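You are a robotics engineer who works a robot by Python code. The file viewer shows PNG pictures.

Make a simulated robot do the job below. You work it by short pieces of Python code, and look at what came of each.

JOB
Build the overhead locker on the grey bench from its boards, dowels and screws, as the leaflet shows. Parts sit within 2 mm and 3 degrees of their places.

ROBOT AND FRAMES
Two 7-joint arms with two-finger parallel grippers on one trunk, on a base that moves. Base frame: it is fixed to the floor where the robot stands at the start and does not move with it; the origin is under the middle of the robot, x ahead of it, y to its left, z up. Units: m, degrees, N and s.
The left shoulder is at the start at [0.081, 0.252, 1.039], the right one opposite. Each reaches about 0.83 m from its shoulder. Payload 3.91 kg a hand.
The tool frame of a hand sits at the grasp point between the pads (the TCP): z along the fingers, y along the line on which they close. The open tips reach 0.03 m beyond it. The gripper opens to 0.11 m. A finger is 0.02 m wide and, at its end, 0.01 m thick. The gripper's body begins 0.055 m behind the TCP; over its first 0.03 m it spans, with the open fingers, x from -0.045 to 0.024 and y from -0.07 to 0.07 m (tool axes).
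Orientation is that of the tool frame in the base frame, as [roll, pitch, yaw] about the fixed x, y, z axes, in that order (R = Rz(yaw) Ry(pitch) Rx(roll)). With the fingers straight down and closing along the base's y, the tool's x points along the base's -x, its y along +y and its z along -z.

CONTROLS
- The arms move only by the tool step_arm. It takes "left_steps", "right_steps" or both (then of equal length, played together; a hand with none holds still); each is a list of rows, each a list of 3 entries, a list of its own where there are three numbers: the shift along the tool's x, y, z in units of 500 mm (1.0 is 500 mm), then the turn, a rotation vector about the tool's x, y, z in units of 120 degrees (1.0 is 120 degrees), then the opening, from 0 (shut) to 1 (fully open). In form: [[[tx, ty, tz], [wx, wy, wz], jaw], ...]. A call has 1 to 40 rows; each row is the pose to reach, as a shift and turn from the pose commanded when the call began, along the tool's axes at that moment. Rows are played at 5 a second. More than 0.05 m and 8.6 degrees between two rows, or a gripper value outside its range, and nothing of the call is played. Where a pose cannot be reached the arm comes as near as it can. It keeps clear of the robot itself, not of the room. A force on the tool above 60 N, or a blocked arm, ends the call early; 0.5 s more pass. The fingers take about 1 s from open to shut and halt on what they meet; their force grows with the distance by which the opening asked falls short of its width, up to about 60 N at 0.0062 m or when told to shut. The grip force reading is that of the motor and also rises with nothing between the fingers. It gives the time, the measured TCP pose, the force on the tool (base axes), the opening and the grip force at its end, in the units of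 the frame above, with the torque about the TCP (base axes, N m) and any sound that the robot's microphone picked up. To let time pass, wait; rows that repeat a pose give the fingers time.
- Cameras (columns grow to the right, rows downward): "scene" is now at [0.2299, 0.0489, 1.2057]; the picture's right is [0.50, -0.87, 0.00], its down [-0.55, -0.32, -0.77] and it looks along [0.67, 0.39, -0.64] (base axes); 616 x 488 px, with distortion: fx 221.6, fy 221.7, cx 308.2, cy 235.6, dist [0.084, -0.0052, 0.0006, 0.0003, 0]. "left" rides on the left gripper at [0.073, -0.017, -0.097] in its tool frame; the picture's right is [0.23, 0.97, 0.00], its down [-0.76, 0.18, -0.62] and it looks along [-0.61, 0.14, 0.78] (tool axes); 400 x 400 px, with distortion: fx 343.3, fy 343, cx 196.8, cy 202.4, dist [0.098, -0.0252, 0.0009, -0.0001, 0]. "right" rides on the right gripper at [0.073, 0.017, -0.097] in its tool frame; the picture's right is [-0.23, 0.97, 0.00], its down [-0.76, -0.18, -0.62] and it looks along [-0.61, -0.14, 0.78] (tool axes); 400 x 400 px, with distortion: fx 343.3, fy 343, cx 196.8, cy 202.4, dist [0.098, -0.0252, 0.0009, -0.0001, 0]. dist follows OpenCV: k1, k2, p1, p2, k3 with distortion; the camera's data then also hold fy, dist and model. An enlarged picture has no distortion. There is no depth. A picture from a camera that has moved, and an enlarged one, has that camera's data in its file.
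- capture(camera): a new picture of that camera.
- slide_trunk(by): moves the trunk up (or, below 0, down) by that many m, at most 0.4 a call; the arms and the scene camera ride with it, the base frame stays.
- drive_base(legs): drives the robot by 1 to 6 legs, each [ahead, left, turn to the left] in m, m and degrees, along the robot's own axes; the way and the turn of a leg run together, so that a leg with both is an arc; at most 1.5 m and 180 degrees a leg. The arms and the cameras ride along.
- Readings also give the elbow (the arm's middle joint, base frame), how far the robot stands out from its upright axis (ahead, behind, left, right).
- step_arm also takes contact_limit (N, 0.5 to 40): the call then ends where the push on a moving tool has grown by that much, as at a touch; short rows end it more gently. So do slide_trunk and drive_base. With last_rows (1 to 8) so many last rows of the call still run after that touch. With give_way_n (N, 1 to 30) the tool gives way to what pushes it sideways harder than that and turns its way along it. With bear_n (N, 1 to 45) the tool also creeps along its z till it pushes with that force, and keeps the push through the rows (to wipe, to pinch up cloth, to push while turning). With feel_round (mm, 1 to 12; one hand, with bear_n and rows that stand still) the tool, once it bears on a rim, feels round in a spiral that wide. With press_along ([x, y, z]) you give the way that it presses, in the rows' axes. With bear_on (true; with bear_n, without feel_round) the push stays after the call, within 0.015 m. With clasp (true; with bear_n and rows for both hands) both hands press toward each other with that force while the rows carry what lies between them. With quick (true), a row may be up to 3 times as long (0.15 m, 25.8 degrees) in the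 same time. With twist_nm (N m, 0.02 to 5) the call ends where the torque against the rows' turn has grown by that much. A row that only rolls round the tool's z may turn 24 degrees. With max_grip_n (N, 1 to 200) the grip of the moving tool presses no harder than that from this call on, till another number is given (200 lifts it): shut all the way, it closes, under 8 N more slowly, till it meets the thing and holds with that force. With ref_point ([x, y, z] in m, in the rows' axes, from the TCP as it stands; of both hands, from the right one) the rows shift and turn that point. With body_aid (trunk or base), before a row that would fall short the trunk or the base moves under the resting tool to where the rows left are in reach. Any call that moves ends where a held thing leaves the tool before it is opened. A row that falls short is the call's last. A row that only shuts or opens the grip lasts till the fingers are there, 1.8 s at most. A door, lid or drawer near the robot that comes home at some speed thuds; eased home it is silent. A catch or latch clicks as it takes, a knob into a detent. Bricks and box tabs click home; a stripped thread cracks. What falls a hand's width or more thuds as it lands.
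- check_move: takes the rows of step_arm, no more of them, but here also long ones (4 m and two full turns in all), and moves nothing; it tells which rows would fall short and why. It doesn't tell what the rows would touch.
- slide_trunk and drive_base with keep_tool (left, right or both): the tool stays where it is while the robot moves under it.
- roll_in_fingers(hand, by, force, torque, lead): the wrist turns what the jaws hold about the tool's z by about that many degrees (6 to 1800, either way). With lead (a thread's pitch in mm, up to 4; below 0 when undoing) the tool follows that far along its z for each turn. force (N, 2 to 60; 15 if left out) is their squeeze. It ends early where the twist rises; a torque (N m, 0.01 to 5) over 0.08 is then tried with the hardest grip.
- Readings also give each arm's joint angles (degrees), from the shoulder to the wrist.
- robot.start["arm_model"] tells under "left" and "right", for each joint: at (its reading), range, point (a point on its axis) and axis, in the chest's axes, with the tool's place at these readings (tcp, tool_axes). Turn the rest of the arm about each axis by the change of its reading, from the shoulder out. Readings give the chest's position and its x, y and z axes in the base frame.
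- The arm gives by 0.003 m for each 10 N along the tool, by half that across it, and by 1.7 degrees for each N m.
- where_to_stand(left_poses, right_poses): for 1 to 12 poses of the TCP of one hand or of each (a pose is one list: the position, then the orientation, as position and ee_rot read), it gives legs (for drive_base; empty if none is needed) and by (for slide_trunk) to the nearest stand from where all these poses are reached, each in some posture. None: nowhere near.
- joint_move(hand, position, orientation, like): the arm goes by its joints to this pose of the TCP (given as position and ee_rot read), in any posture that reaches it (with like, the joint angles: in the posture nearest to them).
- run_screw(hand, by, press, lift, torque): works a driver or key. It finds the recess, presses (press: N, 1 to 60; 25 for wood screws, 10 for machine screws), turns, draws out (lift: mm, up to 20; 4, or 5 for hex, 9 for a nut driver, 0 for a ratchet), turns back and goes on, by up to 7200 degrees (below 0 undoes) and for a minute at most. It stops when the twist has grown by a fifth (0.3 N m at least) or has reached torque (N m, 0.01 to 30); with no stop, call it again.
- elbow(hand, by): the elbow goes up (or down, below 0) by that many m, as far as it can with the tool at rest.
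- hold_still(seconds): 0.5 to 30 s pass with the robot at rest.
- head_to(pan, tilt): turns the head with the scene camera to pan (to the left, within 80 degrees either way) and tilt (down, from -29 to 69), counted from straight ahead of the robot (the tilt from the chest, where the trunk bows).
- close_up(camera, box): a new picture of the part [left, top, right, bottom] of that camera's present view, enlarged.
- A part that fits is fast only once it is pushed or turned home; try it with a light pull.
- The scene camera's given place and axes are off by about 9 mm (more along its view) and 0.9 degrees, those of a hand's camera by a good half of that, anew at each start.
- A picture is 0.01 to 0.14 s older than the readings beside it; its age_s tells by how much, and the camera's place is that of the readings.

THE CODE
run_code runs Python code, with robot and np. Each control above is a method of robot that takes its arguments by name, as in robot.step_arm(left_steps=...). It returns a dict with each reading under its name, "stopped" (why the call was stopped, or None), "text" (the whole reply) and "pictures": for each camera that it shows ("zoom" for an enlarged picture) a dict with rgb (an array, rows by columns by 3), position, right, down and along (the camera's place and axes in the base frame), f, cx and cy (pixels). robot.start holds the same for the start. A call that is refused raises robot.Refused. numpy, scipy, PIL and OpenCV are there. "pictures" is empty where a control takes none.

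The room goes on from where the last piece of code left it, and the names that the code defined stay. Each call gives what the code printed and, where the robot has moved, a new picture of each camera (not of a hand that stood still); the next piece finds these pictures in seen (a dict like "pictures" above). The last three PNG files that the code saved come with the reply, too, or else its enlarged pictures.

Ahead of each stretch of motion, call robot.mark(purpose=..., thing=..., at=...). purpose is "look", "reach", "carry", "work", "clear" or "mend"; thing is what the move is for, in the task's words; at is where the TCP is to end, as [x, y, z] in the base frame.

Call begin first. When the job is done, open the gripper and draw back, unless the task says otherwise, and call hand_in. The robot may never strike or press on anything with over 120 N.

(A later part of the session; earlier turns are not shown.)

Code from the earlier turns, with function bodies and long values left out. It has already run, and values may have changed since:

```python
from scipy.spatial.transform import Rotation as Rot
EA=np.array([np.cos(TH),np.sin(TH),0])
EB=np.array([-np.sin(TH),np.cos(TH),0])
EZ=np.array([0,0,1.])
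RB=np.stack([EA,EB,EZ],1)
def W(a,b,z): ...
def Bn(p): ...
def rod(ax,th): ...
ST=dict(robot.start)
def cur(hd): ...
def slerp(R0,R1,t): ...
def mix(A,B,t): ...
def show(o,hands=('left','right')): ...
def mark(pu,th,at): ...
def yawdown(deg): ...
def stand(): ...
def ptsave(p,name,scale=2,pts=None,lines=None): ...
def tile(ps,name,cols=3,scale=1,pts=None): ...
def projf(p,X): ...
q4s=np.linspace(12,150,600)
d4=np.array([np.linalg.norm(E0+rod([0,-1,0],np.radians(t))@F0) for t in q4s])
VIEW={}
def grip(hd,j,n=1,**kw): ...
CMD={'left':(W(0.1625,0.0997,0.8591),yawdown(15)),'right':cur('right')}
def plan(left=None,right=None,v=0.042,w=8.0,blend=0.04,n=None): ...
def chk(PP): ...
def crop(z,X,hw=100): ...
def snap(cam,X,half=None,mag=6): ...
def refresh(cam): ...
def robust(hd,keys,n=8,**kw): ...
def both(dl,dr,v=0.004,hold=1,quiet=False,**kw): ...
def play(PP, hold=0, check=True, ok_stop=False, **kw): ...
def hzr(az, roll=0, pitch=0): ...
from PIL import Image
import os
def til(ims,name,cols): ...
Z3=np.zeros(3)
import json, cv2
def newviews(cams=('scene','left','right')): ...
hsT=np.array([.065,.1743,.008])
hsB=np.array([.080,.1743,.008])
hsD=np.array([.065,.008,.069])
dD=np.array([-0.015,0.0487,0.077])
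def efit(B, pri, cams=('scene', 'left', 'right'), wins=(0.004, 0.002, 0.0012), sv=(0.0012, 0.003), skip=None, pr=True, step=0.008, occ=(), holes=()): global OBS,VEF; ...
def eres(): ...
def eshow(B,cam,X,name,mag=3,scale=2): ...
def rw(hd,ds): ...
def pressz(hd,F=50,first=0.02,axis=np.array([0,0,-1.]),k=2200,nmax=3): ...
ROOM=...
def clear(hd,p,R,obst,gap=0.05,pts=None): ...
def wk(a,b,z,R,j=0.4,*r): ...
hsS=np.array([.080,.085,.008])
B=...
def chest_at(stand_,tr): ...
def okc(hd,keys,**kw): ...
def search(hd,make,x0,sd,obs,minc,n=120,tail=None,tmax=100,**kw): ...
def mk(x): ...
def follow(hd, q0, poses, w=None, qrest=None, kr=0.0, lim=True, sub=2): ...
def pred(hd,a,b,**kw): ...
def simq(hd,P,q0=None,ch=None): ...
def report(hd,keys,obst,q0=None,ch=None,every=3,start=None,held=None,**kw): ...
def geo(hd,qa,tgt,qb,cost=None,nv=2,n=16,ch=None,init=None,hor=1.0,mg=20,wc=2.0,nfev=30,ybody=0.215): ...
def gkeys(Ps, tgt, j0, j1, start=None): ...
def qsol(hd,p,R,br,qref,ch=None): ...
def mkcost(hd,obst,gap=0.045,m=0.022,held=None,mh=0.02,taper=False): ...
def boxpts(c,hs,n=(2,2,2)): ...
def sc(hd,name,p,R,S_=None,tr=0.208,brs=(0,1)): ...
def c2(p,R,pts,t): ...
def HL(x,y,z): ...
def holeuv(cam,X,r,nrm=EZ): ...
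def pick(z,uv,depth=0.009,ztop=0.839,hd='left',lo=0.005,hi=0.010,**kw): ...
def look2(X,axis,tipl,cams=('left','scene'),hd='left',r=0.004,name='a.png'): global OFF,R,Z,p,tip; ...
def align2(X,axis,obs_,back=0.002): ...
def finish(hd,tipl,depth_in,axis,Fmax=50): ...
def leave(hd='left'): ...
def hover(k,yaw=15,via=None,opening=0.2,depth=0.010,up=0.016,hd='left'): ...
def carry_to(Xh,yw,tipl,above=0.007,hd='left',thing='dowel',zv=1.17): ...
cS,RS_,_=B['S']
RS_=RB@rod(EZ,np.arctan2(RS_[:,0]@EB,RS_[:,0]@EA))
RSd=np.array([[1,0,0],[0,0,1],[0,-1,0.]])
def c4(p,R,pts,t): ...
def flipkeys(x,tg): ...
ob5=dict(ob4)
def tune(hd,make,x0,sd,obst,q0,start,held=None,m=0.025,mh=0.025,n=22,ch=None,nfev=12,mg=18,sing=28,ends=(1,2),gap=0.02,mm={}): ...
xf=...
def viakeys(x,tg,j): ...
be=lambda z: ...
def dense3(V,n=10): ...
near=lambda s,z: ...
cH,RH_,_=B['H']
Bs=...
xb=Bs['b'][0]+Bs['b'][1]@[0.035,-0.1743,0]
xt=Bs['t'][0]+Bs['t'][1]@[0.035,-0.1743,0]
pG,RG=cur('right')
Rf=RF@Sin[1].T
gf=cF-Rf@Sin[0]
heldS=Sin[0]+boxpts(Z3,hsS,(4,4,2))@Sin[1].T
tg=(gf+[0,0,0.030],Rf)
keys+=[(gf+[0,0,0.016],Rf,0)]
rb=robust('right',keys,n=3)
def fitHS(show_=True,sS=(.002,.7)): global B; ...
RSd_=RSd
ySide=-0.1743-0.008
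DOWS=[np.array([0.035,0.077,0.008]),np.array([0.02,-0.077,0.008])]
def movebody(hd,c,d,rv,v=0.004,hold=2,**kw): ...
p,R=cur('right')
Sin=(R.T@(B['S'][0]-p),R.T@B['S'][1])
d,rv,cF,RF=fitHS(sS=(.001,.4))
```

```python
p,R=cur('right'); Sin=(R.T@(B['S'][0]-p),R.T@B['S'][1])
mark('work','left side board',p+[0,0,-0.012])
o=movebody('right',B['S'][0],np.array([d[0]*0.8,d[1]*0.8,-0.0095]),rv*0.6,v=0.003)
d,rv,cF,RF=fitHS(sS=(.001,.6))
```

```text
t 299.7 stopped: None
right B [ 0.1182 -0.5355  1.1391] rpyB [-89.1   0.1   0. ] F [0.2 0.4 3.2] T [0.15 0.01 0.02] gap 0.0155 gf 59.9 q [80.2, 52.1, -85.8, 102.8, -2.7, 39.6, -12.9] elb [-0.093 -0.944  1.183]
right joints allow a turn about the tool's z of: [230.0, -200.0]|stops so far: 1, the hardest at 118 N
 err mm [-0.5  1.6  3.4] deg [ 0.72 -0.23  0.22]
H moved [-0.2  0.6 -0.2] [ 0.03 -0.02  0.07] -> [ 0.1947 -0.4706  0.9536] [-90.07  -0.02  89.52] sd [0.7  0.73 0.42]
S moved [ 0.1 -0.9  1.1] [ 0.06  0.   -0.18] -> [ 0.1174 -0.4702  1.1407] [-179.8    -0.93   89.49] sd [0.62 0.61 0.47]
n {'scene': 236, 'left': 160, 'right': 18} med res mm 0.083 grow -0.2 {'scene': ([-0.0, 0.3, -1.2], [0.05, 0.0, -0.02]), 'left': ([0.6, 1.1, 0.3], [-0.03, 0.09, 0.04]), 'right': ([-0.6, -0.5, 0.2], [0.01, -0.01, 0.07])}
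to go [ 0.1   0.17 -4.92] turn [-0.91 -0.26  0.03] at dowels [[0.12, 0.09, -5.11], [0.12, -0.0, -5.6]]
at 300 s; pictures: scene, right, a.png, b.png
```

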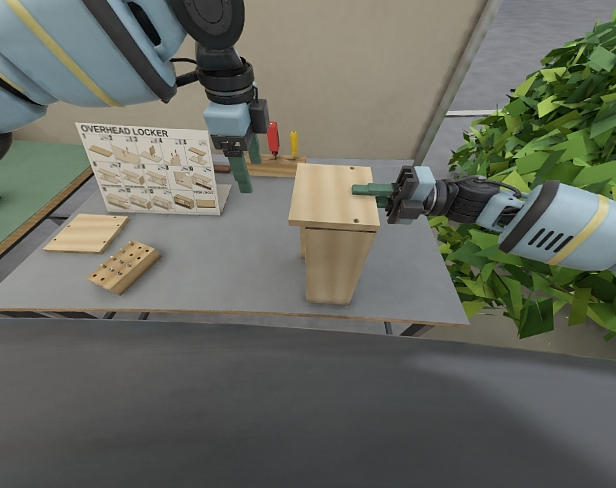

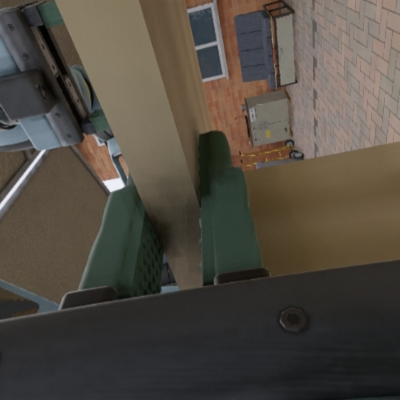

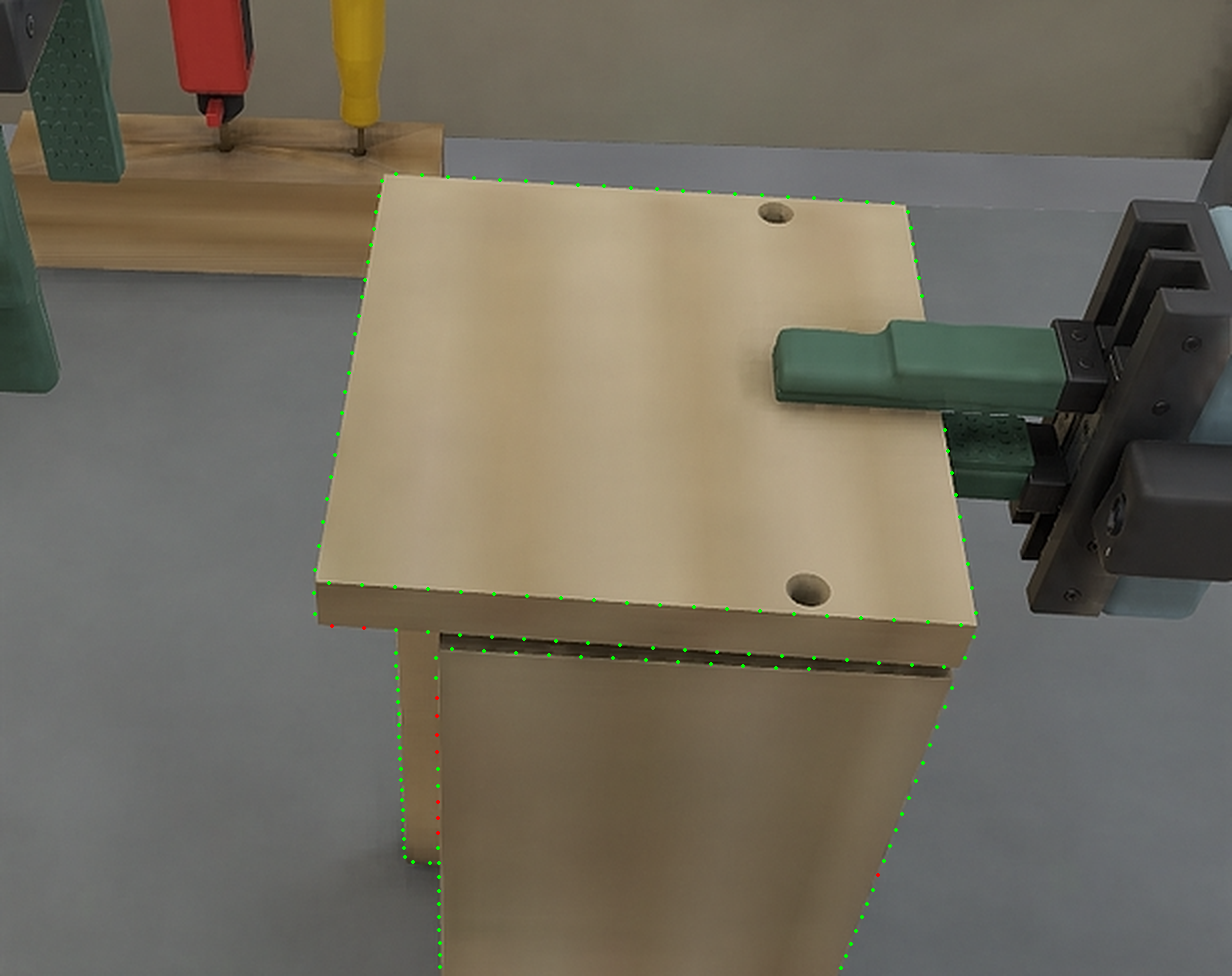

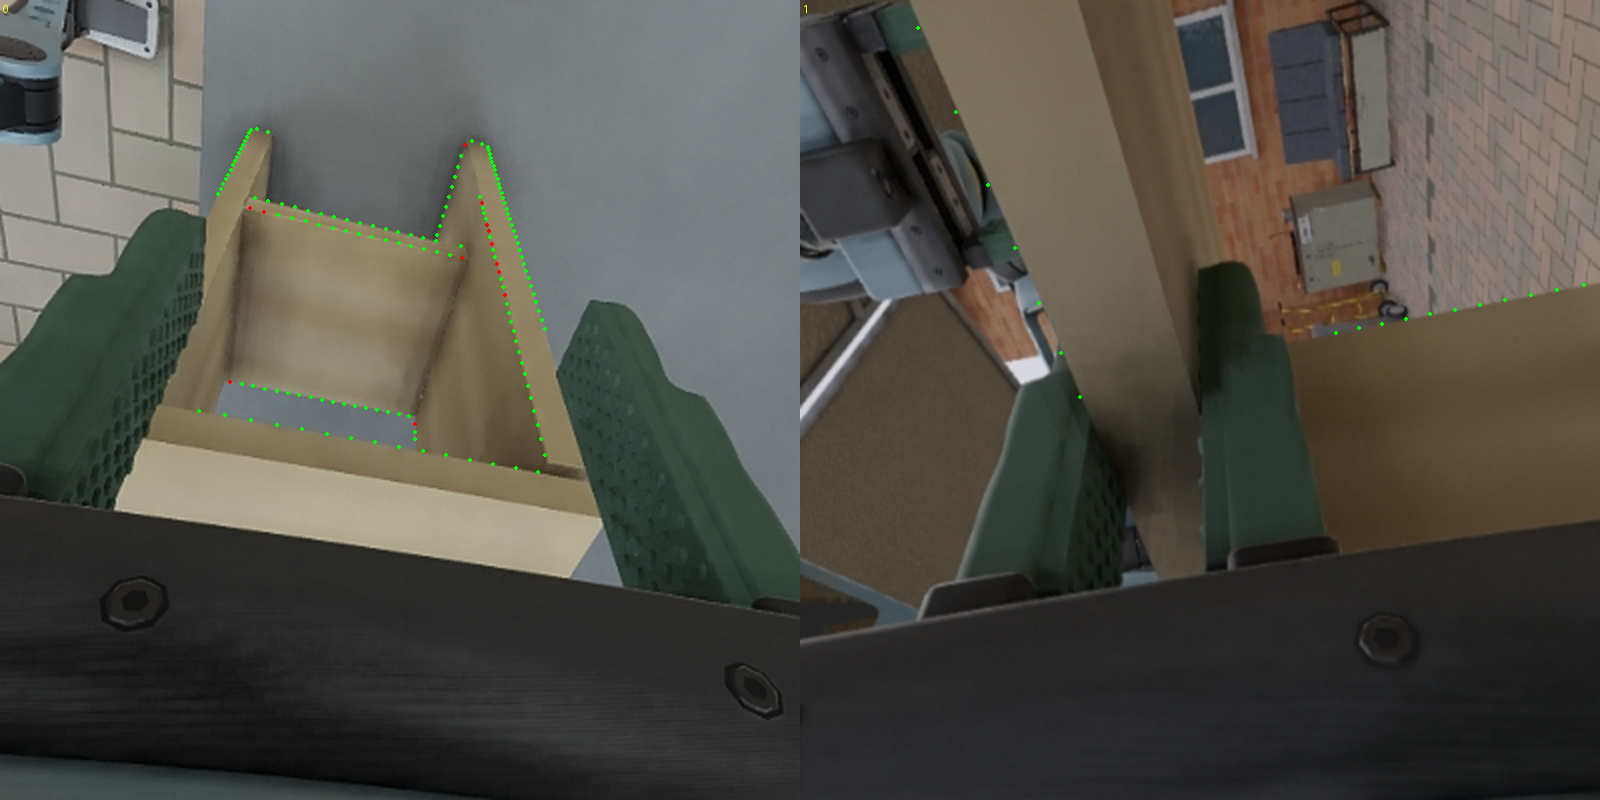

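```python
Xp=B['S'][0]+B['S'][1]@[0.027,0,-0.008]; Rl=yawdown(-90.5)
mark('reach','left side board',Xp+[0,0,0.03])
o=play(plan(left=[(Xp+[0,0,0.052]+EB*0.03,Rl,1.0,0.03),(Xp+[0,0,0.034],Rl,1.0)],v=0.03),hold=1)
assert np.linalg.norm(o['left_contact_force'])<3
gapl=cur('left')[0][2]-0.03-Xp[2]; print('gap',gapl)
mark('work','left side board',Xp+[0,0,0.025])
o=both([0,0,-(gapl+0.0052+0.0135)],[0,0,-0.0025],v=0.005); show(o)
```

```text
t 301.5 stopped: None
left B [ 0.1167 -0.4437  1.1853] rpyB [-179.9   -0.2   90. ] F [-0.2  0.   0. ] T [ 0.01 -0.02 -0.02] gap 0.1096 gf 0.2 q [109.9, 11.6, -84.2, 85.7, 100.6, -98.9, -14.6] elb [ 0.016 -0.158  1.322]
left joints allow a turn about the tool's z of: [150.0, -190.0]|stops so far: 1, the hardest at 118 N
 err mm [-0.9 -0.3  2.2] deg [0.2 0.1 0.5]
gap 0.006161434441377622
t 303.5 stopped: None
left B [ 0.118  -0.4425  1.1746] rpyB [179.9  -0.1  89.8] F [-1.6  1.8 28.7] T [0.2  0.2  0.01] gap 0.1096 gf 0.1 q [108.6, 11.9, -84.5, 86.2, 99.3, -98.1, -14.6] elb [ 0.014 -0.16   1.315]
right B [ 0.1192 -0.536   1.1359] rpyB [-90.1  -0.2   0. ] F [ 5.7 -0.1  1.6] T [-0.17 -0.04  0.07] gap 0.0155 gf 59.9 q [80.4, 51.9, -86.4, 102.4, -3.4, 39.6, -12.7] elb [-0.096 -0.944  1.182]
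left joints allow a turn about the tool's z of: [150.0, -190.0]|right joints allow a turn about the tool's z of: [230.0, -200.0]|stops so far: 1, the hardest at 118 N
at 304 s; pictures: scene, right, left
```

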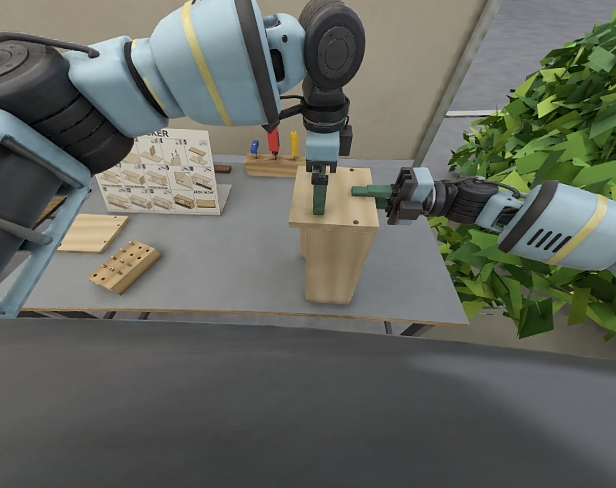

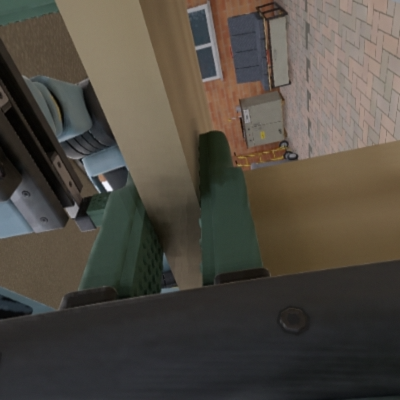

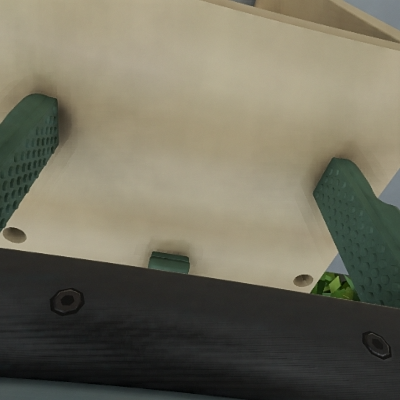

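```python
o=pressz('left',50,0.0095); print(np.array(ST['right_contact_force'])@RB)
d,rv,cF,RF=fitHS(sS=(.001,.4))
ptsave(snap('scene',HL(0,-0.1743,0.162),mag=6),'b.png',2)
```

```text
TCP [ 0.1178 -0.4439  1.1734] F [-2.4  3.8 46.8] T [ 0.26  0.29 -0.03] None []
  TCP [ 0.1178 -0.4439  1.1734] F [-1.3  4.8 50. ] T [ 0.3   0.4  -0.07] None []
[ 6.6807 -0.2402 -0.3   ]
H moved [0.7 0.1 0.1] [-0.02  0.03  0.01] -> [ 0.1954 -0.4705  0.9537] [-90.05  -0.    89.53] sd [0.79 0.83 0.47]
S moved [ 0.1 -0.3  0.1] [ 0.11  0.05 -0.05] -> [ 0.1181 -0.47    1.1349] [-179.96    0.03   89.62] sd [0.69 0.69 0.58]
n {'scene': 188, 'left': 0, 'right': 19} med res mm 0.063 grow -0.02 {'scene': ([-0.1, 0.4, -0.2], [0.03, 0.0, 0.02]), 'left': ([-0.0, 0.0, -0.0], [-0.0, -0.0, 0.0]), 'right': ([-0.5, -0.1, -0.6], [-0.04, 0.03, 0.05])}
to go [0.13 0.16 1.02] turn [ 0.03 -0.08 -0.08] at dowels [[0.19, 0.06, 1.15], [0.17, 0.27, 0.92]]
at 305 s; pictures: scene, a.png, b.png
```

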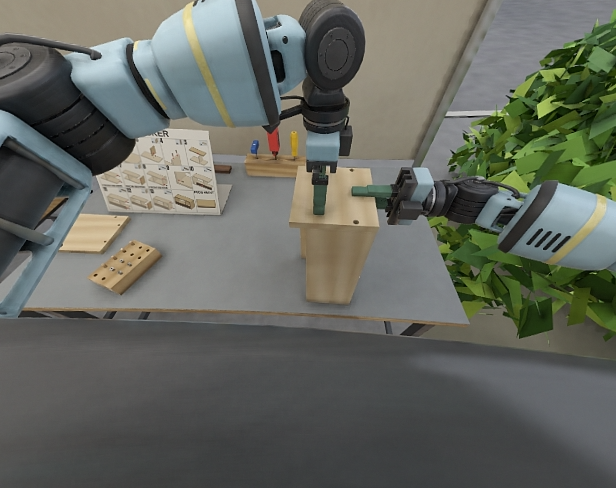

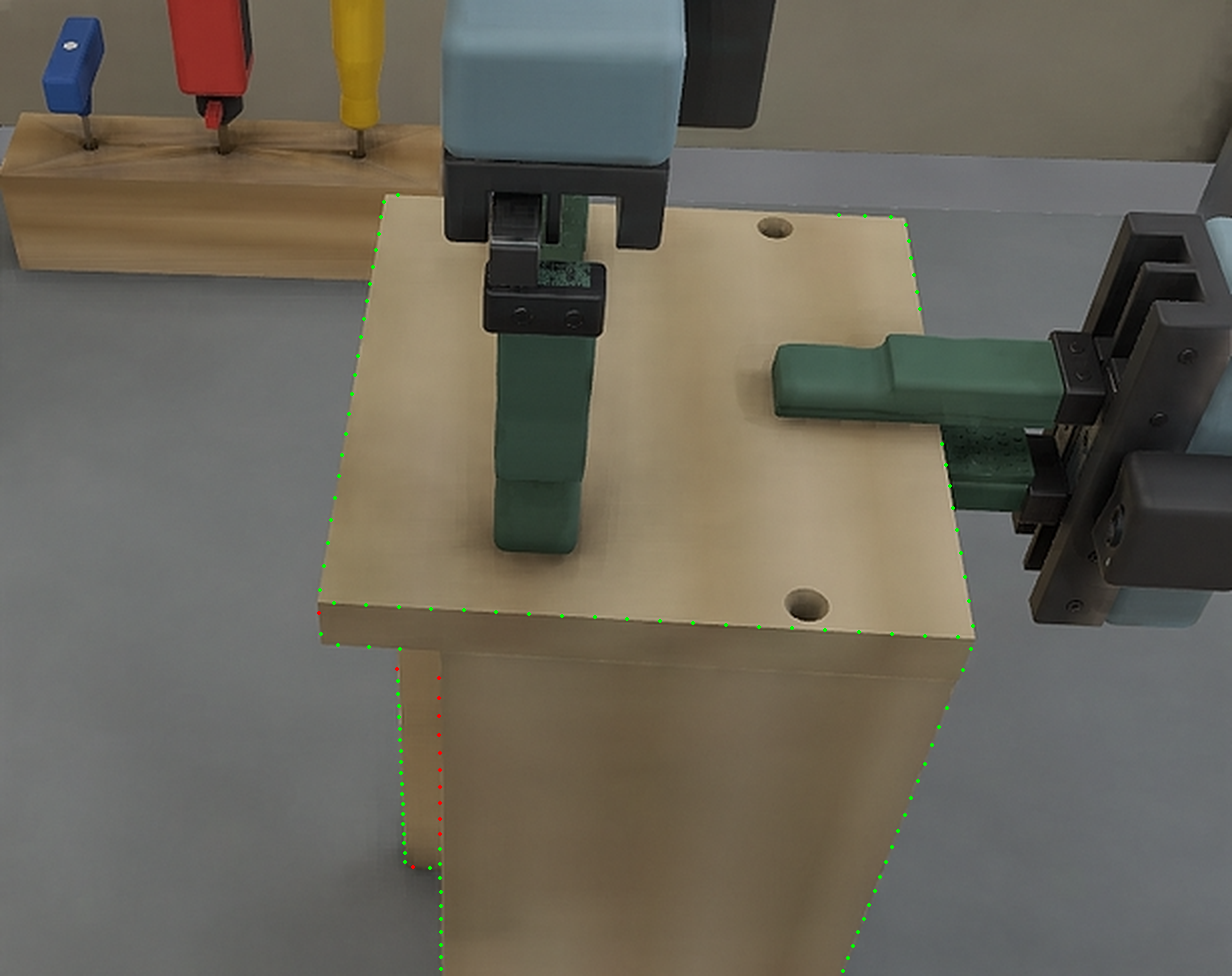

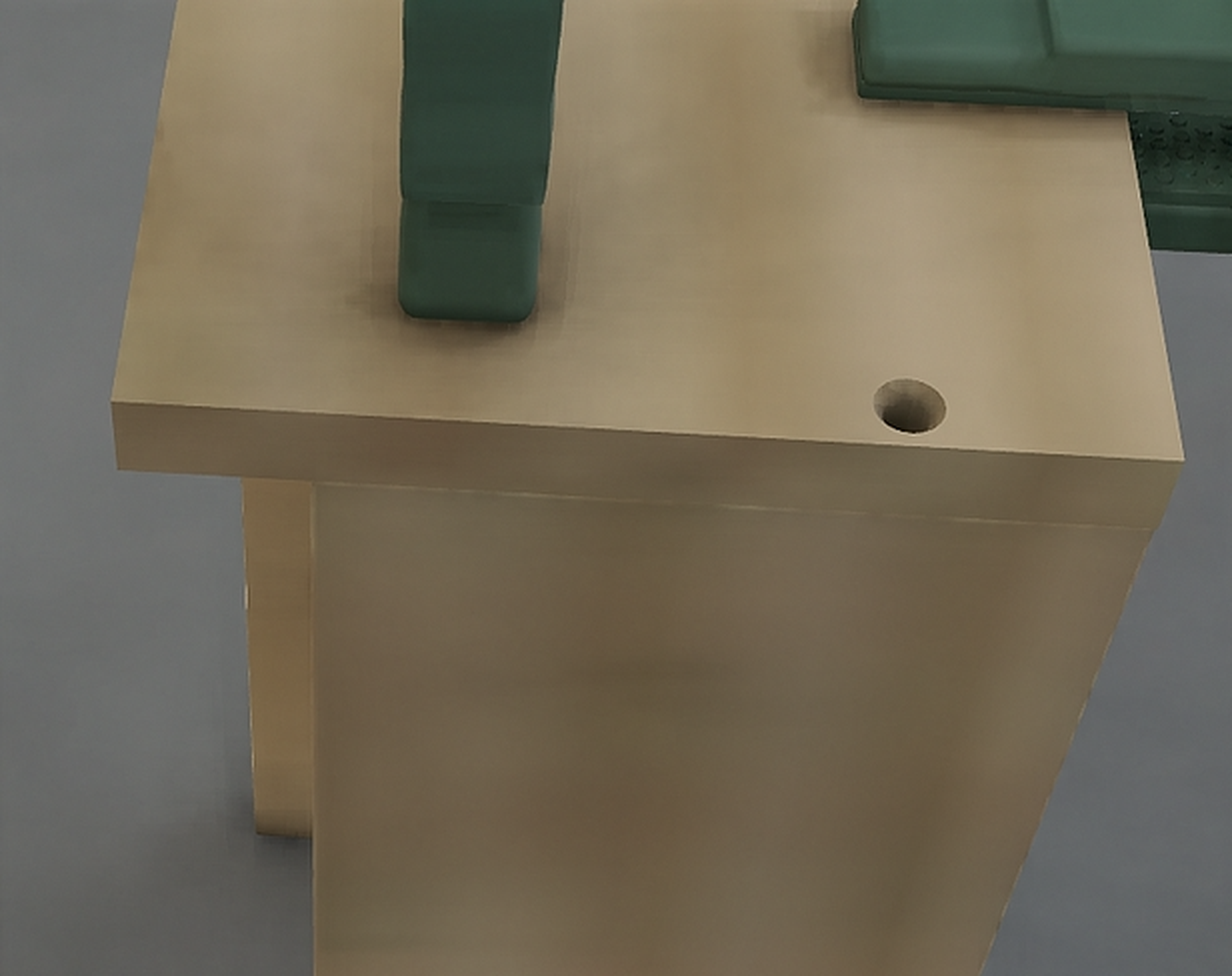

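```python
import re
Sx=stand()
def RP(x,y,z): return W(Sx[0]+x,Sx[1]+y,z)
def probe2(y,z,az,pitch,hd='left',x0=0.16,x1=-0.2,y1=None):
    R=hzr(az,0,pitch); R=R@rod(EZ,np.pi) if False else R
    R=RB@rod(EZ,np.radians(az-180))@rod([0,1,0],np.radians(90-pitch))@RB.T@yawdown(-90)
    a=RP(x0,y,z)-R[:,2]*0.03; b=RP(x1,y if y1 is None else y1,z)-R[:,2]*0.03
    P0=plan(**{hd:[(W(0.1,-0.2,1.2),yawdown(-90),0),(RP(0.25,0.15,0.9),slerp(yawdown(-90),R,0.5),0),(a,R,0)]},v=0.11,w=20)[hd]
    P1=[mix(P0[-1],(b,R,0),t) for t in np.linspace(0,1,41-len(P0))[1:]]; P=P0+P1; t=chk({hd:P}); m=re.search(r'\(row (\d+): ([^;]*);[^0-9]*([0-9.]+) m',t)
    if not m: return t
    i=int(m.group(1))-1; X=Bn(P[i][0]+R[:,2]*0.03); return (round(X[0]-Sx[0],3),round(X[1]-Sx[1],3),round(X[2],3),m.group(2),m.group(3),i-len(P0))
for z in(0.76,0.82,0.9):
    for y in(0.0,0.06,0.10,0.14): print(z,y,probe2(y,z,180,50))
```

```text
0.76 0.0 (np.float64(0.044), np.float64(-0.0), np.float64(0.76), "the arm would meet the robot's body", '0.009', 8)
0.76 0.06 (np.float64(0.023), np.float64(0.06), np.float64(0.76), "the arm would meet the robot's body", '0.015', 10)
0.76 0.1 (np.float64(0.036), np.float64(0.1), np.float64(0.76), "the arm would meet the robot's body", '0.006', 9)
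0.76 0.14 (np.float64(0.023), np.float64(0.14), np.float64(0.76), "the arm would meet the robot's body", '0.013', 10)
0.82 0.0 (np.float64(0.061), np.float64(-0.0), np.float64(0.82), "the arm would meet the robot's body", '0.009', 7)
0.82 0.06 (np.float64(0.061), np.float64(0.06), np.float64(0.82), "the arm would meet the robot's body", '0.003', 7)
0.82 0.1 (np.float64(0.061), np.float64(0.1), np.float64(0.82), "the arm would meet the robot's body", '0.003', 7)
0.82 0.14 (np.float64(0.061), np.float64(0.14), np.float64(0.82), "the arm would meet the robot's body", '0.003', 7)
0.9 0.0 (np.float64(0.098), np.float64(-0.0), np.float64(0.9), "the arm would meet the robot's body", '0.009', 4)
0.9 0.06 (np.float64(0.098), np.float64(0.06), np.float64(0.9), "the arm would meet the robot's body", '0.009', 4)
0.9 0.1 (np.float64(0.098), np.float64(0.1), np.float64(0.9), "the arm would meet the robot's body", '0.009', 4)
0.9 0.14 (np.float64(0.098), np.float64(0.14), np.float64(0.9), "the arm would meet the robot's body", '0.009', 4)
at 305 s; pictures: scene
```

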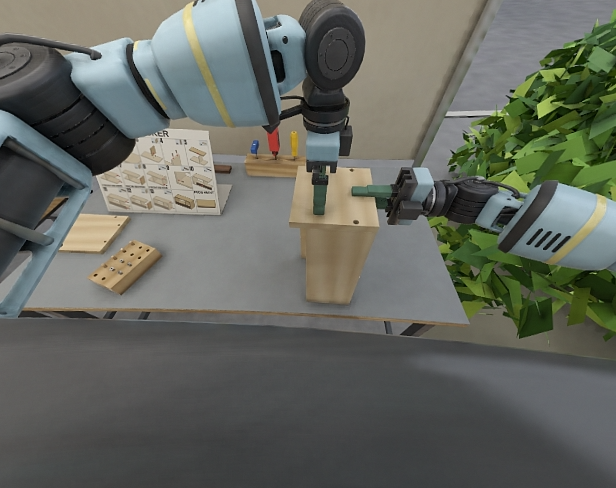

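```python
def probe2(y,z,pitch,yaw=-180,hd='left',x0=0.12,x1=-0.16):
    R=RB@rod([0,1,0],np.radians(90-pitch))@RB.T@yawdown(yaw)
    a=RP(x0,y,z)-R[:,2]*0.03; b=RP(x1,y,z)-R[:,2]*0.03
    P0=plan(**{hd:[(W(0.1,-0.2,1.2),yawdown(-90),0),(RP(0.25,0.15,0.9),slerp(yawdown(-90),R,0.5),0),(a,R,0)]},v=0.11,w=20)[hd]
    P1=[mix(P0[-1],(b,R,0),t) for t in np.linspace(0,1,41-len(P0))[1:]]; P=P0+P1; t=chk({hd:P}); m=re.search(r'\(row (\d+): ([^;]*);[^0-9]*([0-9.]+) m',t)
    if not m: return t
    i=int(m.group(1))-1; X=Bn(P[i][0]+R[:,2]*0.03); return (round(float(X[0]-Sx[0]),3),round(float(X[2]),3),m.group(2),m.group(3),i-len(P0))
for z in(0.72,0.78,0.84):
    for y in(0.0,0.07,0.11,0.15,0.19): print(z,y,probe2(y,z,35))
```

```text
0.72 0.0 (0.0, 0.72, "the arm would meet the robot's body", '0.009', 11)
0.72 0.07 (-0.0, 0.72, "the arm would meet the robot's body", '0.012', 11)
0.72 0.11 (-0.01, 0.72, "the arm would meet the robot's body", '0.009', 12)
0.72 0.15 (0.01, 0.72, "the arm would meet the robot's body", '0.007', 10)
0.72 0.19 (0.0, 0.72, "the arm would meet the robot's body", '0.012', 11)
0.78 0.0 (-0.01, 0.78, "the arm would meet the robot's body", '0.005', 12)
0.78 0.07 (-0.01, 0.78, "the arm would meet the robot's body", '0.009', 12)
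0.78 0.11 (-0.02, 0.78, "the arm would meet the robot's body", '0.004', 13)
0.78 0.15 (-0.01, 0.78, "the arm would meet the robot's body", '0.012', 12)
0.78 0.19 (-0.01, 0.78, "the arm would meet the robot's body", '0.008', 12)
0.84 0.0 (0.0, 0.84, "the arm would meet the robot's body", '0.008', 11)
0.84 0.07 (0.02, 0.84, "the arm would meet the robot's body", '0.004', 9)
0.84 0.11 (0.01, 0.84, "the arm would meet the robot's body", '0.004', 10)
0.84 0.15 (0.0, 0.84, "the arm would meet the robot's body", '0.006', 11)
0.84 0.19 (0.0, 0.84, "the arm would meet the robot's body", '0.006', 11)
at 305 s; pictures: scene
```

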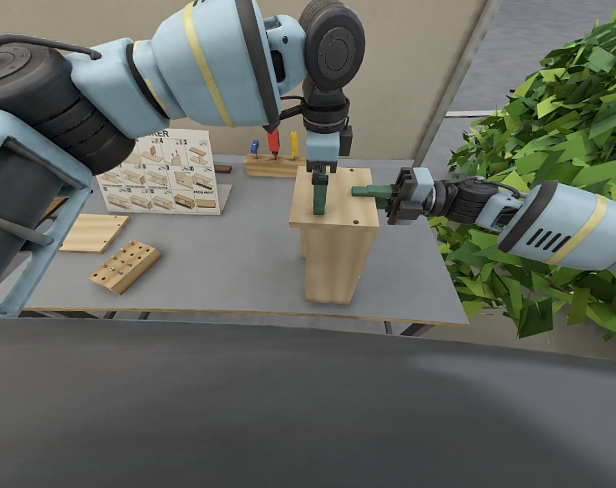

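```python
print([(q,round(float(np.interp(q,q4s,d4)),3)) for q in(2,10,20,30,40,50,60)])
def probe3(pre,a,b,R,hd='left'):
    a=a-R[:,2]*0.03; b=b-R[:,2]*0.03
    P0=plan(**{hd:pre+[(a,R,0)]},v=0.11,w=20)[hd]
    P1=[mix(P0[-1],(b,R,0),t) for t in np.linspace(0,1,41-len(P0))[1:]]; P=P0+P1; t=chk({hd:P}); m=re.search(r'\(row (\d+): ([^;]*);[^0-9]*([0-9.]+) m',t)
    if not m: return t
    i=int(m.group(1))-1; X=Bn(P[i][0]+R[:,2]*0.03); return (X.round(3).tolist(),m.group(2),m.group(3),i-len(P0))
pr,Rr=cur('right'); top=pr-Rr[:,2]*0.07+[0,0,0.07]; print('gripper side at',Bn(top))
R_=RB@rod([1,0,0],np.radians(-20))@RB.T@yawdown(-90)
print(probe3([],top+[0,0,0.07],top-[0,0,0.03],R_))
# from the left side, pointing at the body
for z in(0.72,0.78):
  for x in(-0.03,-0.06,-0.12):
    R_=RB@rod([1,0,0],np.radians(-45))@RB.T@yawdown(-90)
    r=probe3([(W(0.1,-0.2,1.2),yawdown(-90),0),(RP(0.2,0.35,0.9),slerp(yawdown(-90),R_,0.5),0)],RP(x,0.30,z),RP(x,0.05,z),R_); print(z,x,r if isinstance(r,str) else (round(r[0][1]-Sx[1],3),)+r[1:])
```

```text
[(2, 0.643), (10, 0.643), (20, 0.641), (30, 0.634), (40, 0.622), (50, 0.606), (60, 0.584)]
gripper side at [ 0.119  -0.6059  1.2055]
every row is in reach
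0.72 -0.03 (np.float64(0.161), "the arm would meet the robot's body", '0.007', 14)
0.72 -0.06 (np.float64(0.308), "the arm can't take that pose from this posture", '0.02', -3)
0.72 -0.12 (np.float64(0.307), 'joint 3 at its end', '0.057', -3)
0.78 -0.03 (np.float64(0.303), 'joint 3, 5 at its end', '0.013', -2)
0.78 -0.06 (np.float64(0.302), 'joint 3, 5 at its end', '0.031', -2)
0.78 -0.12 (np.float64(0.308), 'joint 3, 5, 7 at its end', '0.008', -3)
at 305 s; pictures: scene
```

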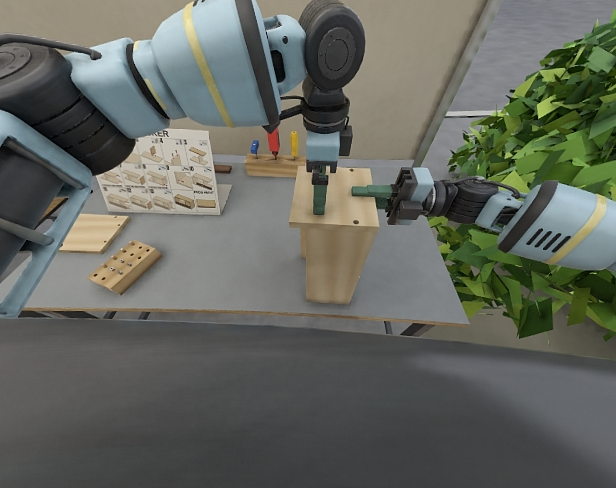

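```python
refresh('scene'); Xd=W(0.677,-0.24,0.92)
z=snap('scene',Xd,mag=6); ptsave(crop(z,Xd,150),'a.png',4)
# earlier close views of the driver
best=[]
for fn in os.listdir('pics'):
    if not fn.endswith('.json'): continue
    d=json.load(open('pics/'+fn))
    if 'position' not in d: continue
    d={k:(np.array(v) if isinstance(v,list) else v) for k,v in d.items()}; dep=(Xd-d['position'])@d['along']
    if dep<0.05: continue
    uv=projf(d,Xd)[0]; Ww=400 if abs(d.get('cx',0)-196.8)<1 or Image.open('pics/'+fn[:-4]+'png').width==400 else 616
    if 30<uv[0]<Ww-30 and 30<uv[1]<(400 if Ww==400 else 488)-30 and np.degrees(np.arccos(dep/np.linalg.norm(Xd-d['position'])))<55: best.append((round(d['f']/dep),fn,Bn(d['position']).round(2).tolist()))
best.sort(reverse=True); print(best[:12])
til([Image.open('pics/'+b[1][:-4]+'png') for b in best[:6]],'b.png',3)
```

```text
[(1427, '1309_zoom.json', [-0.22, -0.44, 1.42]), (1418, '1073_zoom.json', [-0.22, -0.44, 1.42]), (1406, '1141_zoom.json', [-0.22, -0.44, 1.42]), (1399, '1096_zoom.json', [-0.22, -0.44, 1.42]), (1399, '1088_zoom.json', [-0.22, -0.44, 1.42]), (1348, '564_zoom.json', [0.07, -0.46, 1.3]), (1322, '026_zoom.json', [-0.1, -0.24, 1.31]), (796, '008_zoom.json', [-0.18, -0.1, 1.21]), (599, '064_left.json', [0.14, -0.09, 1.26]), (599, '048_left.json', [0.14, -0.09, 1.26]), (599, '024_left.json', [0.14, -0.09, 1.26]), (594, '1039_zoom.json', [-0.22, -0.44, 1.42])]
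at 305 s; pictures: a.png, b.png
```

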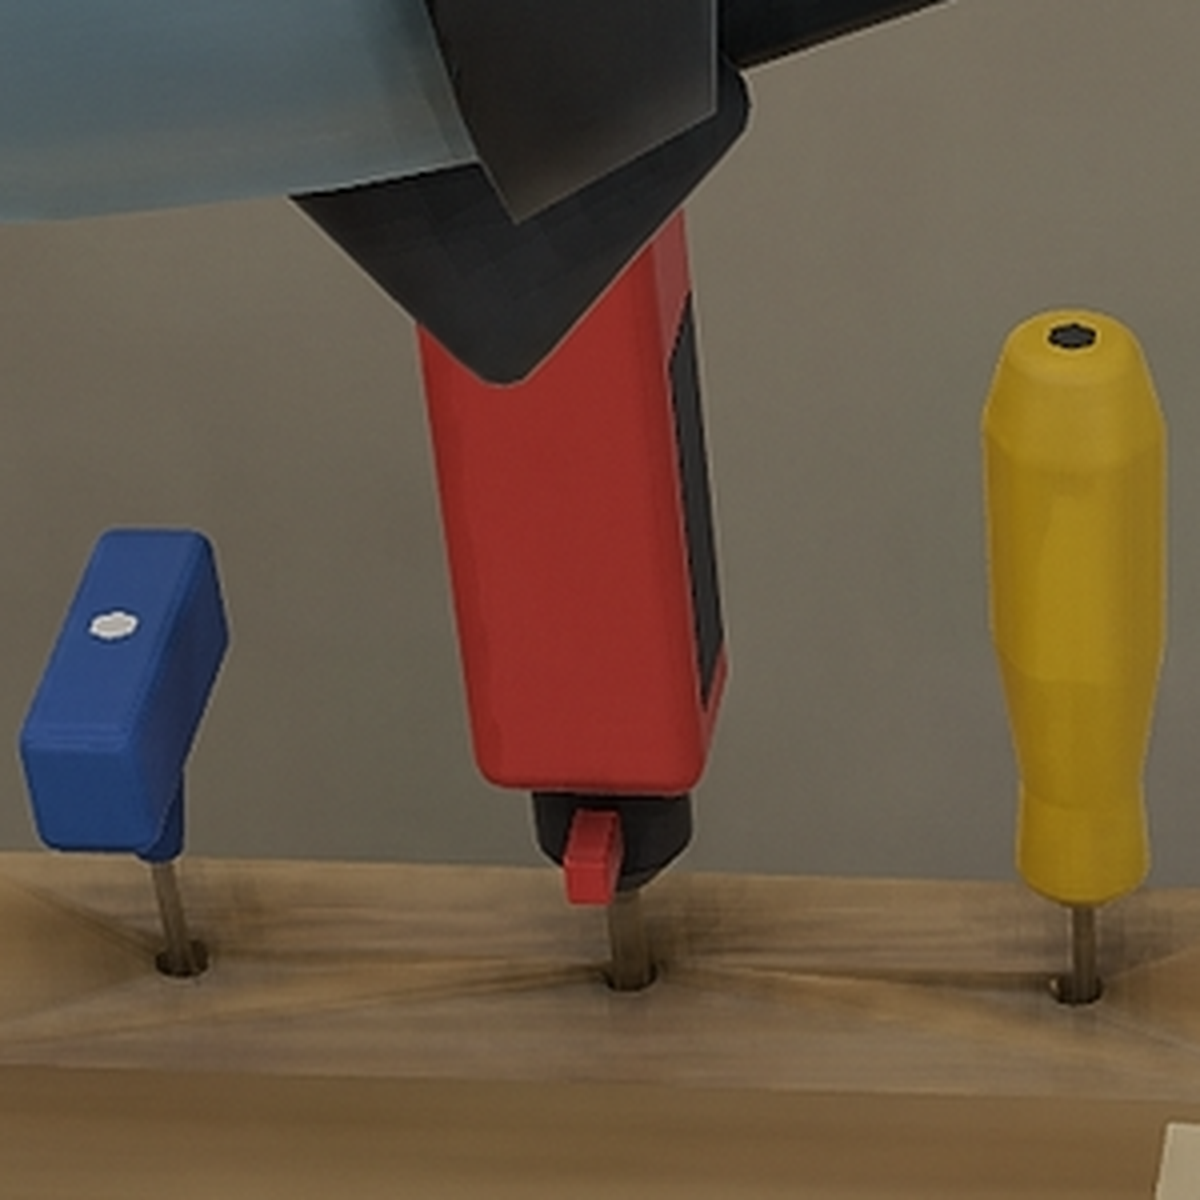

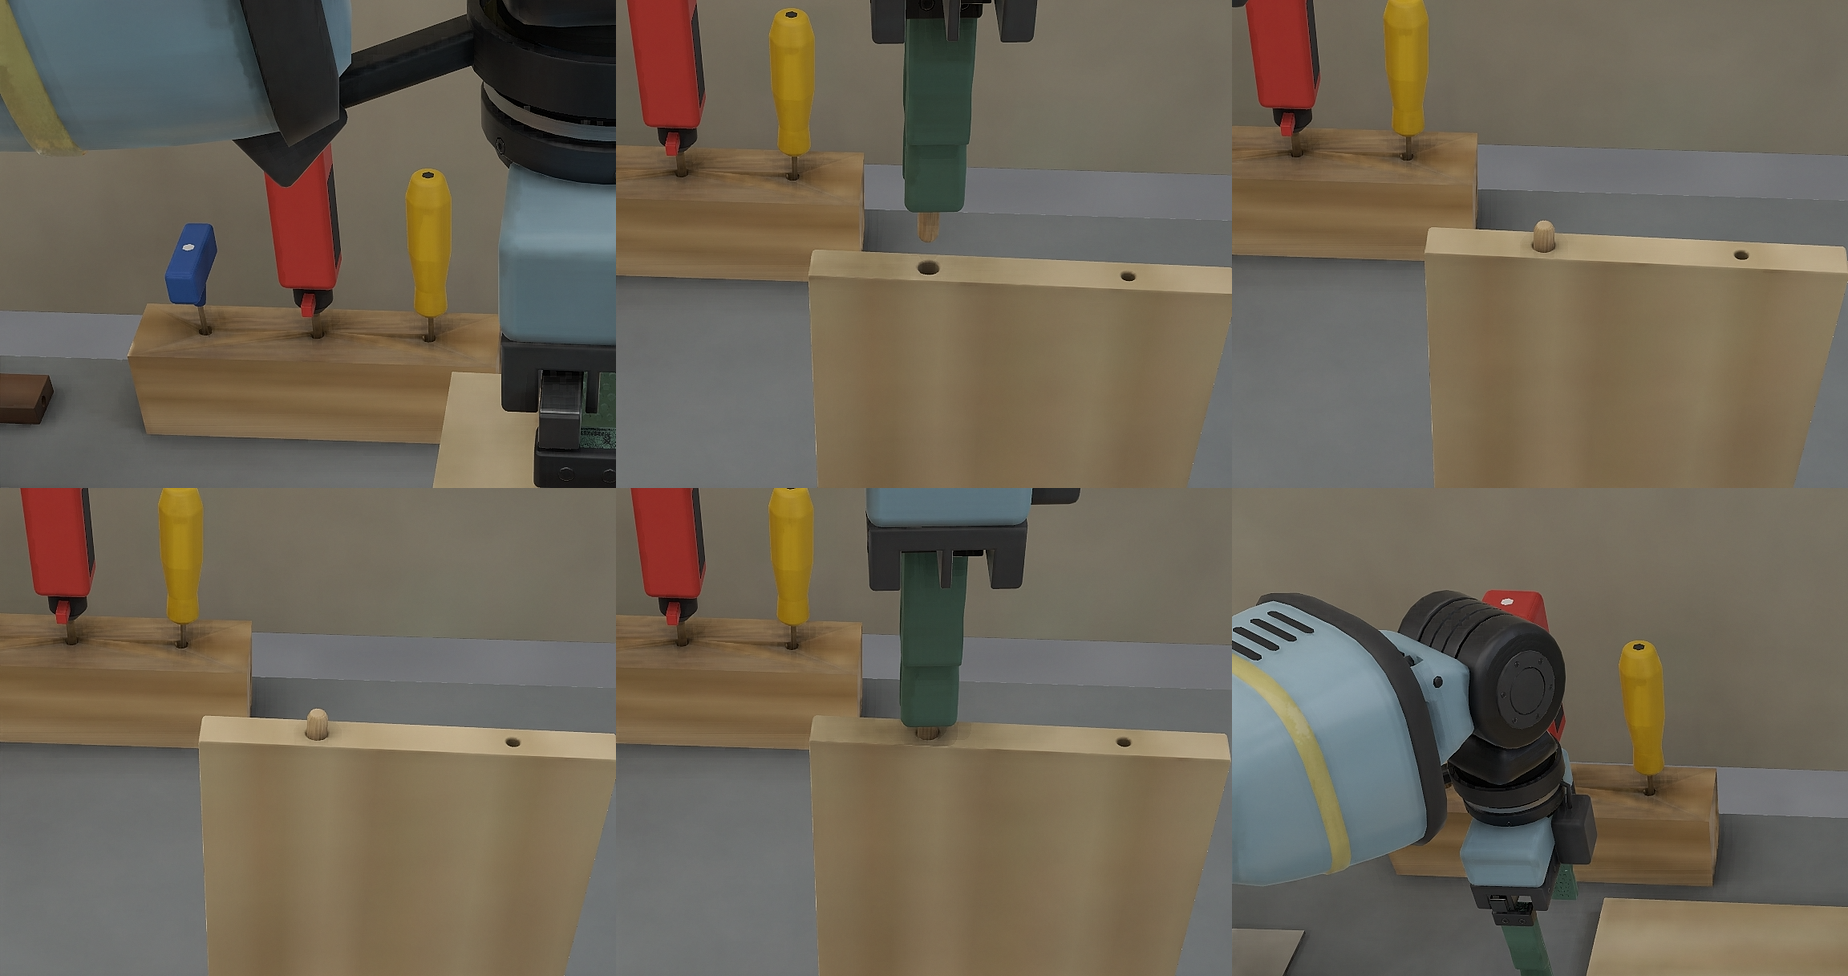

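```python
B['H']=(B['H'][0]*[1,1,0]+[0,0,0.9530],B['H'][1],B['H'][2])
Lk=(HL(0,-0.008,0.077),B['H'][1],np.array([.08,.183,.085])); obT={'L':Lk,'hedge':ROOM['hedge'],'leaf':ROOM['leaf'],'bench':ROOM['bench']}
p,R=CMD['right']; back=(p-R[:,2]*0.065+[0,0,0.003],R)
tr_R=yawdown(-30); tr_p=RP(0.34,-0.17,1.25)
kr=[back+(0.4,0.02),(W(0.09,-0.66,1.23),slerp(R,tr_R,0.4),0.5,0.1),(tr_p,tr_R,0.6)]
report('right',kr,obT,every=4)
pl,Rl=CMD['left']; tl_p=RP(0.30,0.28,1.05); tl_R=RB@rod(np.array([-0.64,0.77,0]),np.radians(15))@RB.T@yawdown(-140)
print((tl_R[:,2]@RB).round(2))
kl=[(pl+[0,0,0.065],Rl,1.0,0.02),(W(0.09,-0.29,1.21),slerp(Rl,tl_R,0.4),1.0,0.08),(tl_p,tl_R,1.0)]
report('left',kl,obT,every=4)
print(chk(plan(left=kl,right=kr)))
```

```text
0 [80, 53, -86, 102, -3, 41, -13] elb [-0.1, -0.95, 1.19] tcp [0.12, -0.55, 1.13] 
   4 [86, 57, -85, 93, -10, 66, -16] elb [-0.11, -0.96, 1.21] tcp [0.11, -0.62, 1.16] 
   8 [95, 51, -83, 85, -21, 89, -26] elb [-0.08, -0.94, 1.25] tcp [0.09, -0.64, 1.21] 
   12 [103, 47, -81, 85, -33, 103, -40] elb [-0.07, -0.92, 1.28] tcp [0.08, -0.65, 1.23] 
   16 [108, 44, -78, 95, -47, 108, -54] elb [-0.06, -0.91, 1.3] tcp [0.05, -0.64, 1.24] 
   20 [113, 42, -76, 109, -61, 108, -66] elb [-0.06, -0.9, 1.33] tcp [0.03, -0.63, 1.25] 
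   23 [114, 42, -74, 116, -67, 108, -70] elb [-0.06, -0.9, 1.34] tcp [0.02, -0.62, 1.25] 
rows 24 margin 7.0 maxstep 8.0 maxerr 0.0 {'L': (-0.034, 0), 'hedge': (-0.003, 7)}
[-0.2  -0.17 -0.97]
   0 [107, 12, -85, 87, 98, -97, -15] elb [0.01, -0.16, 1.31] tcp [0.12, -0.44, 1.16] 
   4 [109, 28, -79, 98, 105, -102, -30] elb [-0.01, -0.06, 1.32] tcp [0.1, -0.35, 1.21] 
   8 [97, 54, -76, 119, 105, -97, -58] elb [-0.09, 0.06, 1.25] tcp [0.03, -0.23, 1.13] 
   12 [85, 69, -79, 128, 100, -89, -82] elb [-0.17, 0.11, 1.23] tcp [-0.02, -0.17, 1.05] 
rows 13 margin 13.0 maxstep 9.0 maxerr 0.0 {'L': (-0.021, 0)}
every row is in reach
at 305 s; pictures: scene
```

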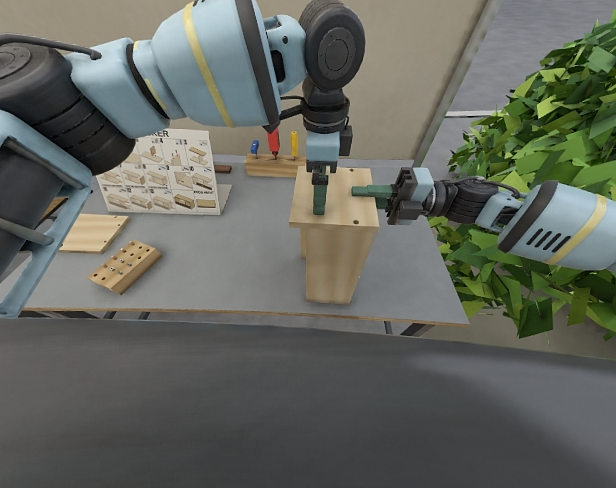

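```python
kr=[back+(0.4,0.02),(W(0.09,-0.625,1.225),slerp(R,tr_R,0.4),0.5,0.1),(tr_p,tr_R,0.6)]
PP=plan(left=kl,right=kr)
print([round(min(clear('right',x[0],x[1],{'L':Lk},x[2]*.11).values()),3) for x in PP['right'][:10]],[round(min(clear('left',x[0],x[1],{'L':Lk},x[2]*.11).values()),3) for x in PP['left'][:14]])
mark('clear','left side board',tr_p)
o=grip('right',0.4); assert not o['stopped']
PP=plan(left=kl,right=kr)
o=play(PP)
newviews(); ptsave(VIEW['left'],'a.png',2.5)
```

```text
[np.float64(-0.029), np.float64(-0.013), np.float64(0.021), np.float64(0.025), np.float64(0.029), np.float64(0.032), np.float64(0.036), np.float64(0.042), np.float64(0.047), np.float64(0.053)] [np.float64(-0.025), np.float64(-0.013), np.float64(0.007), np.float64(0.027), np.float64(0.036), np.float64(0.035), np.float64(0.035), np.float64(0.036), np.float64(0.041), np.float64(0.049), np.float64(0.058), np.float64(0.067), np.float64(0.076), np.float64(0.085)]
t 306.6 stopped: None
right B [ 0.1195 -0.5375  1.1348] rpyB [-90.2  -0.2  -0. ] F [-0.1 -0.7 -0.2] T [ 0.01  0.   -0.04] gap 0.0437 gf 0.1 q [80.4, 51.7, -86.4, 101.7, -3.5, 40.1, -12.7] elb [-0.094 -0.941  1.187]
right joints allow a turn about the tool's z of: [220.0, -200.0]|stops so far: 1, the hardest at 118 N
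t 312.4 stopped: None
left B [-0.019  -0.1711  1.0525] rpyB [-179.8   14.7   40.3] F [-0.2  0.2  0.5] T [-0.02 -0.02 -0.02] gap 0.1096 gf 0.0 q [84.5, 69.5, -77.5, 128.2, 100.2, -90.4, -81.2] elb [-0.169  0.108  1.225]
right B [ 0.0184 -0.6195  1.2524] rpyB [179.9   0.2 149.6] F [-0.3  0.4 -0.3] T [ 0.02  0.01 -0.01] gap 0.0656 gf 0.1 q [119.9, 42.6, -80.2, 116.7, -64.7, 103.8, -71.3] elb [-0.066 -0.904  1.357]
left joints allow a turn about the tool's z of: [90.0, -250.0]|right joints allow a turn about the tool's z of: [270.0, -100.0]|stops so far: 1, the hardest at 118 N
 err mm [ 1.2 -0.5  2.5] deg [ 0.3  -0.16  0.26]
 err mm [-1.4  1.2  2.4] deg [-0.01 -0.22 -0.4 ]
at 312 s; pictures: scene, right, left, a.png
```

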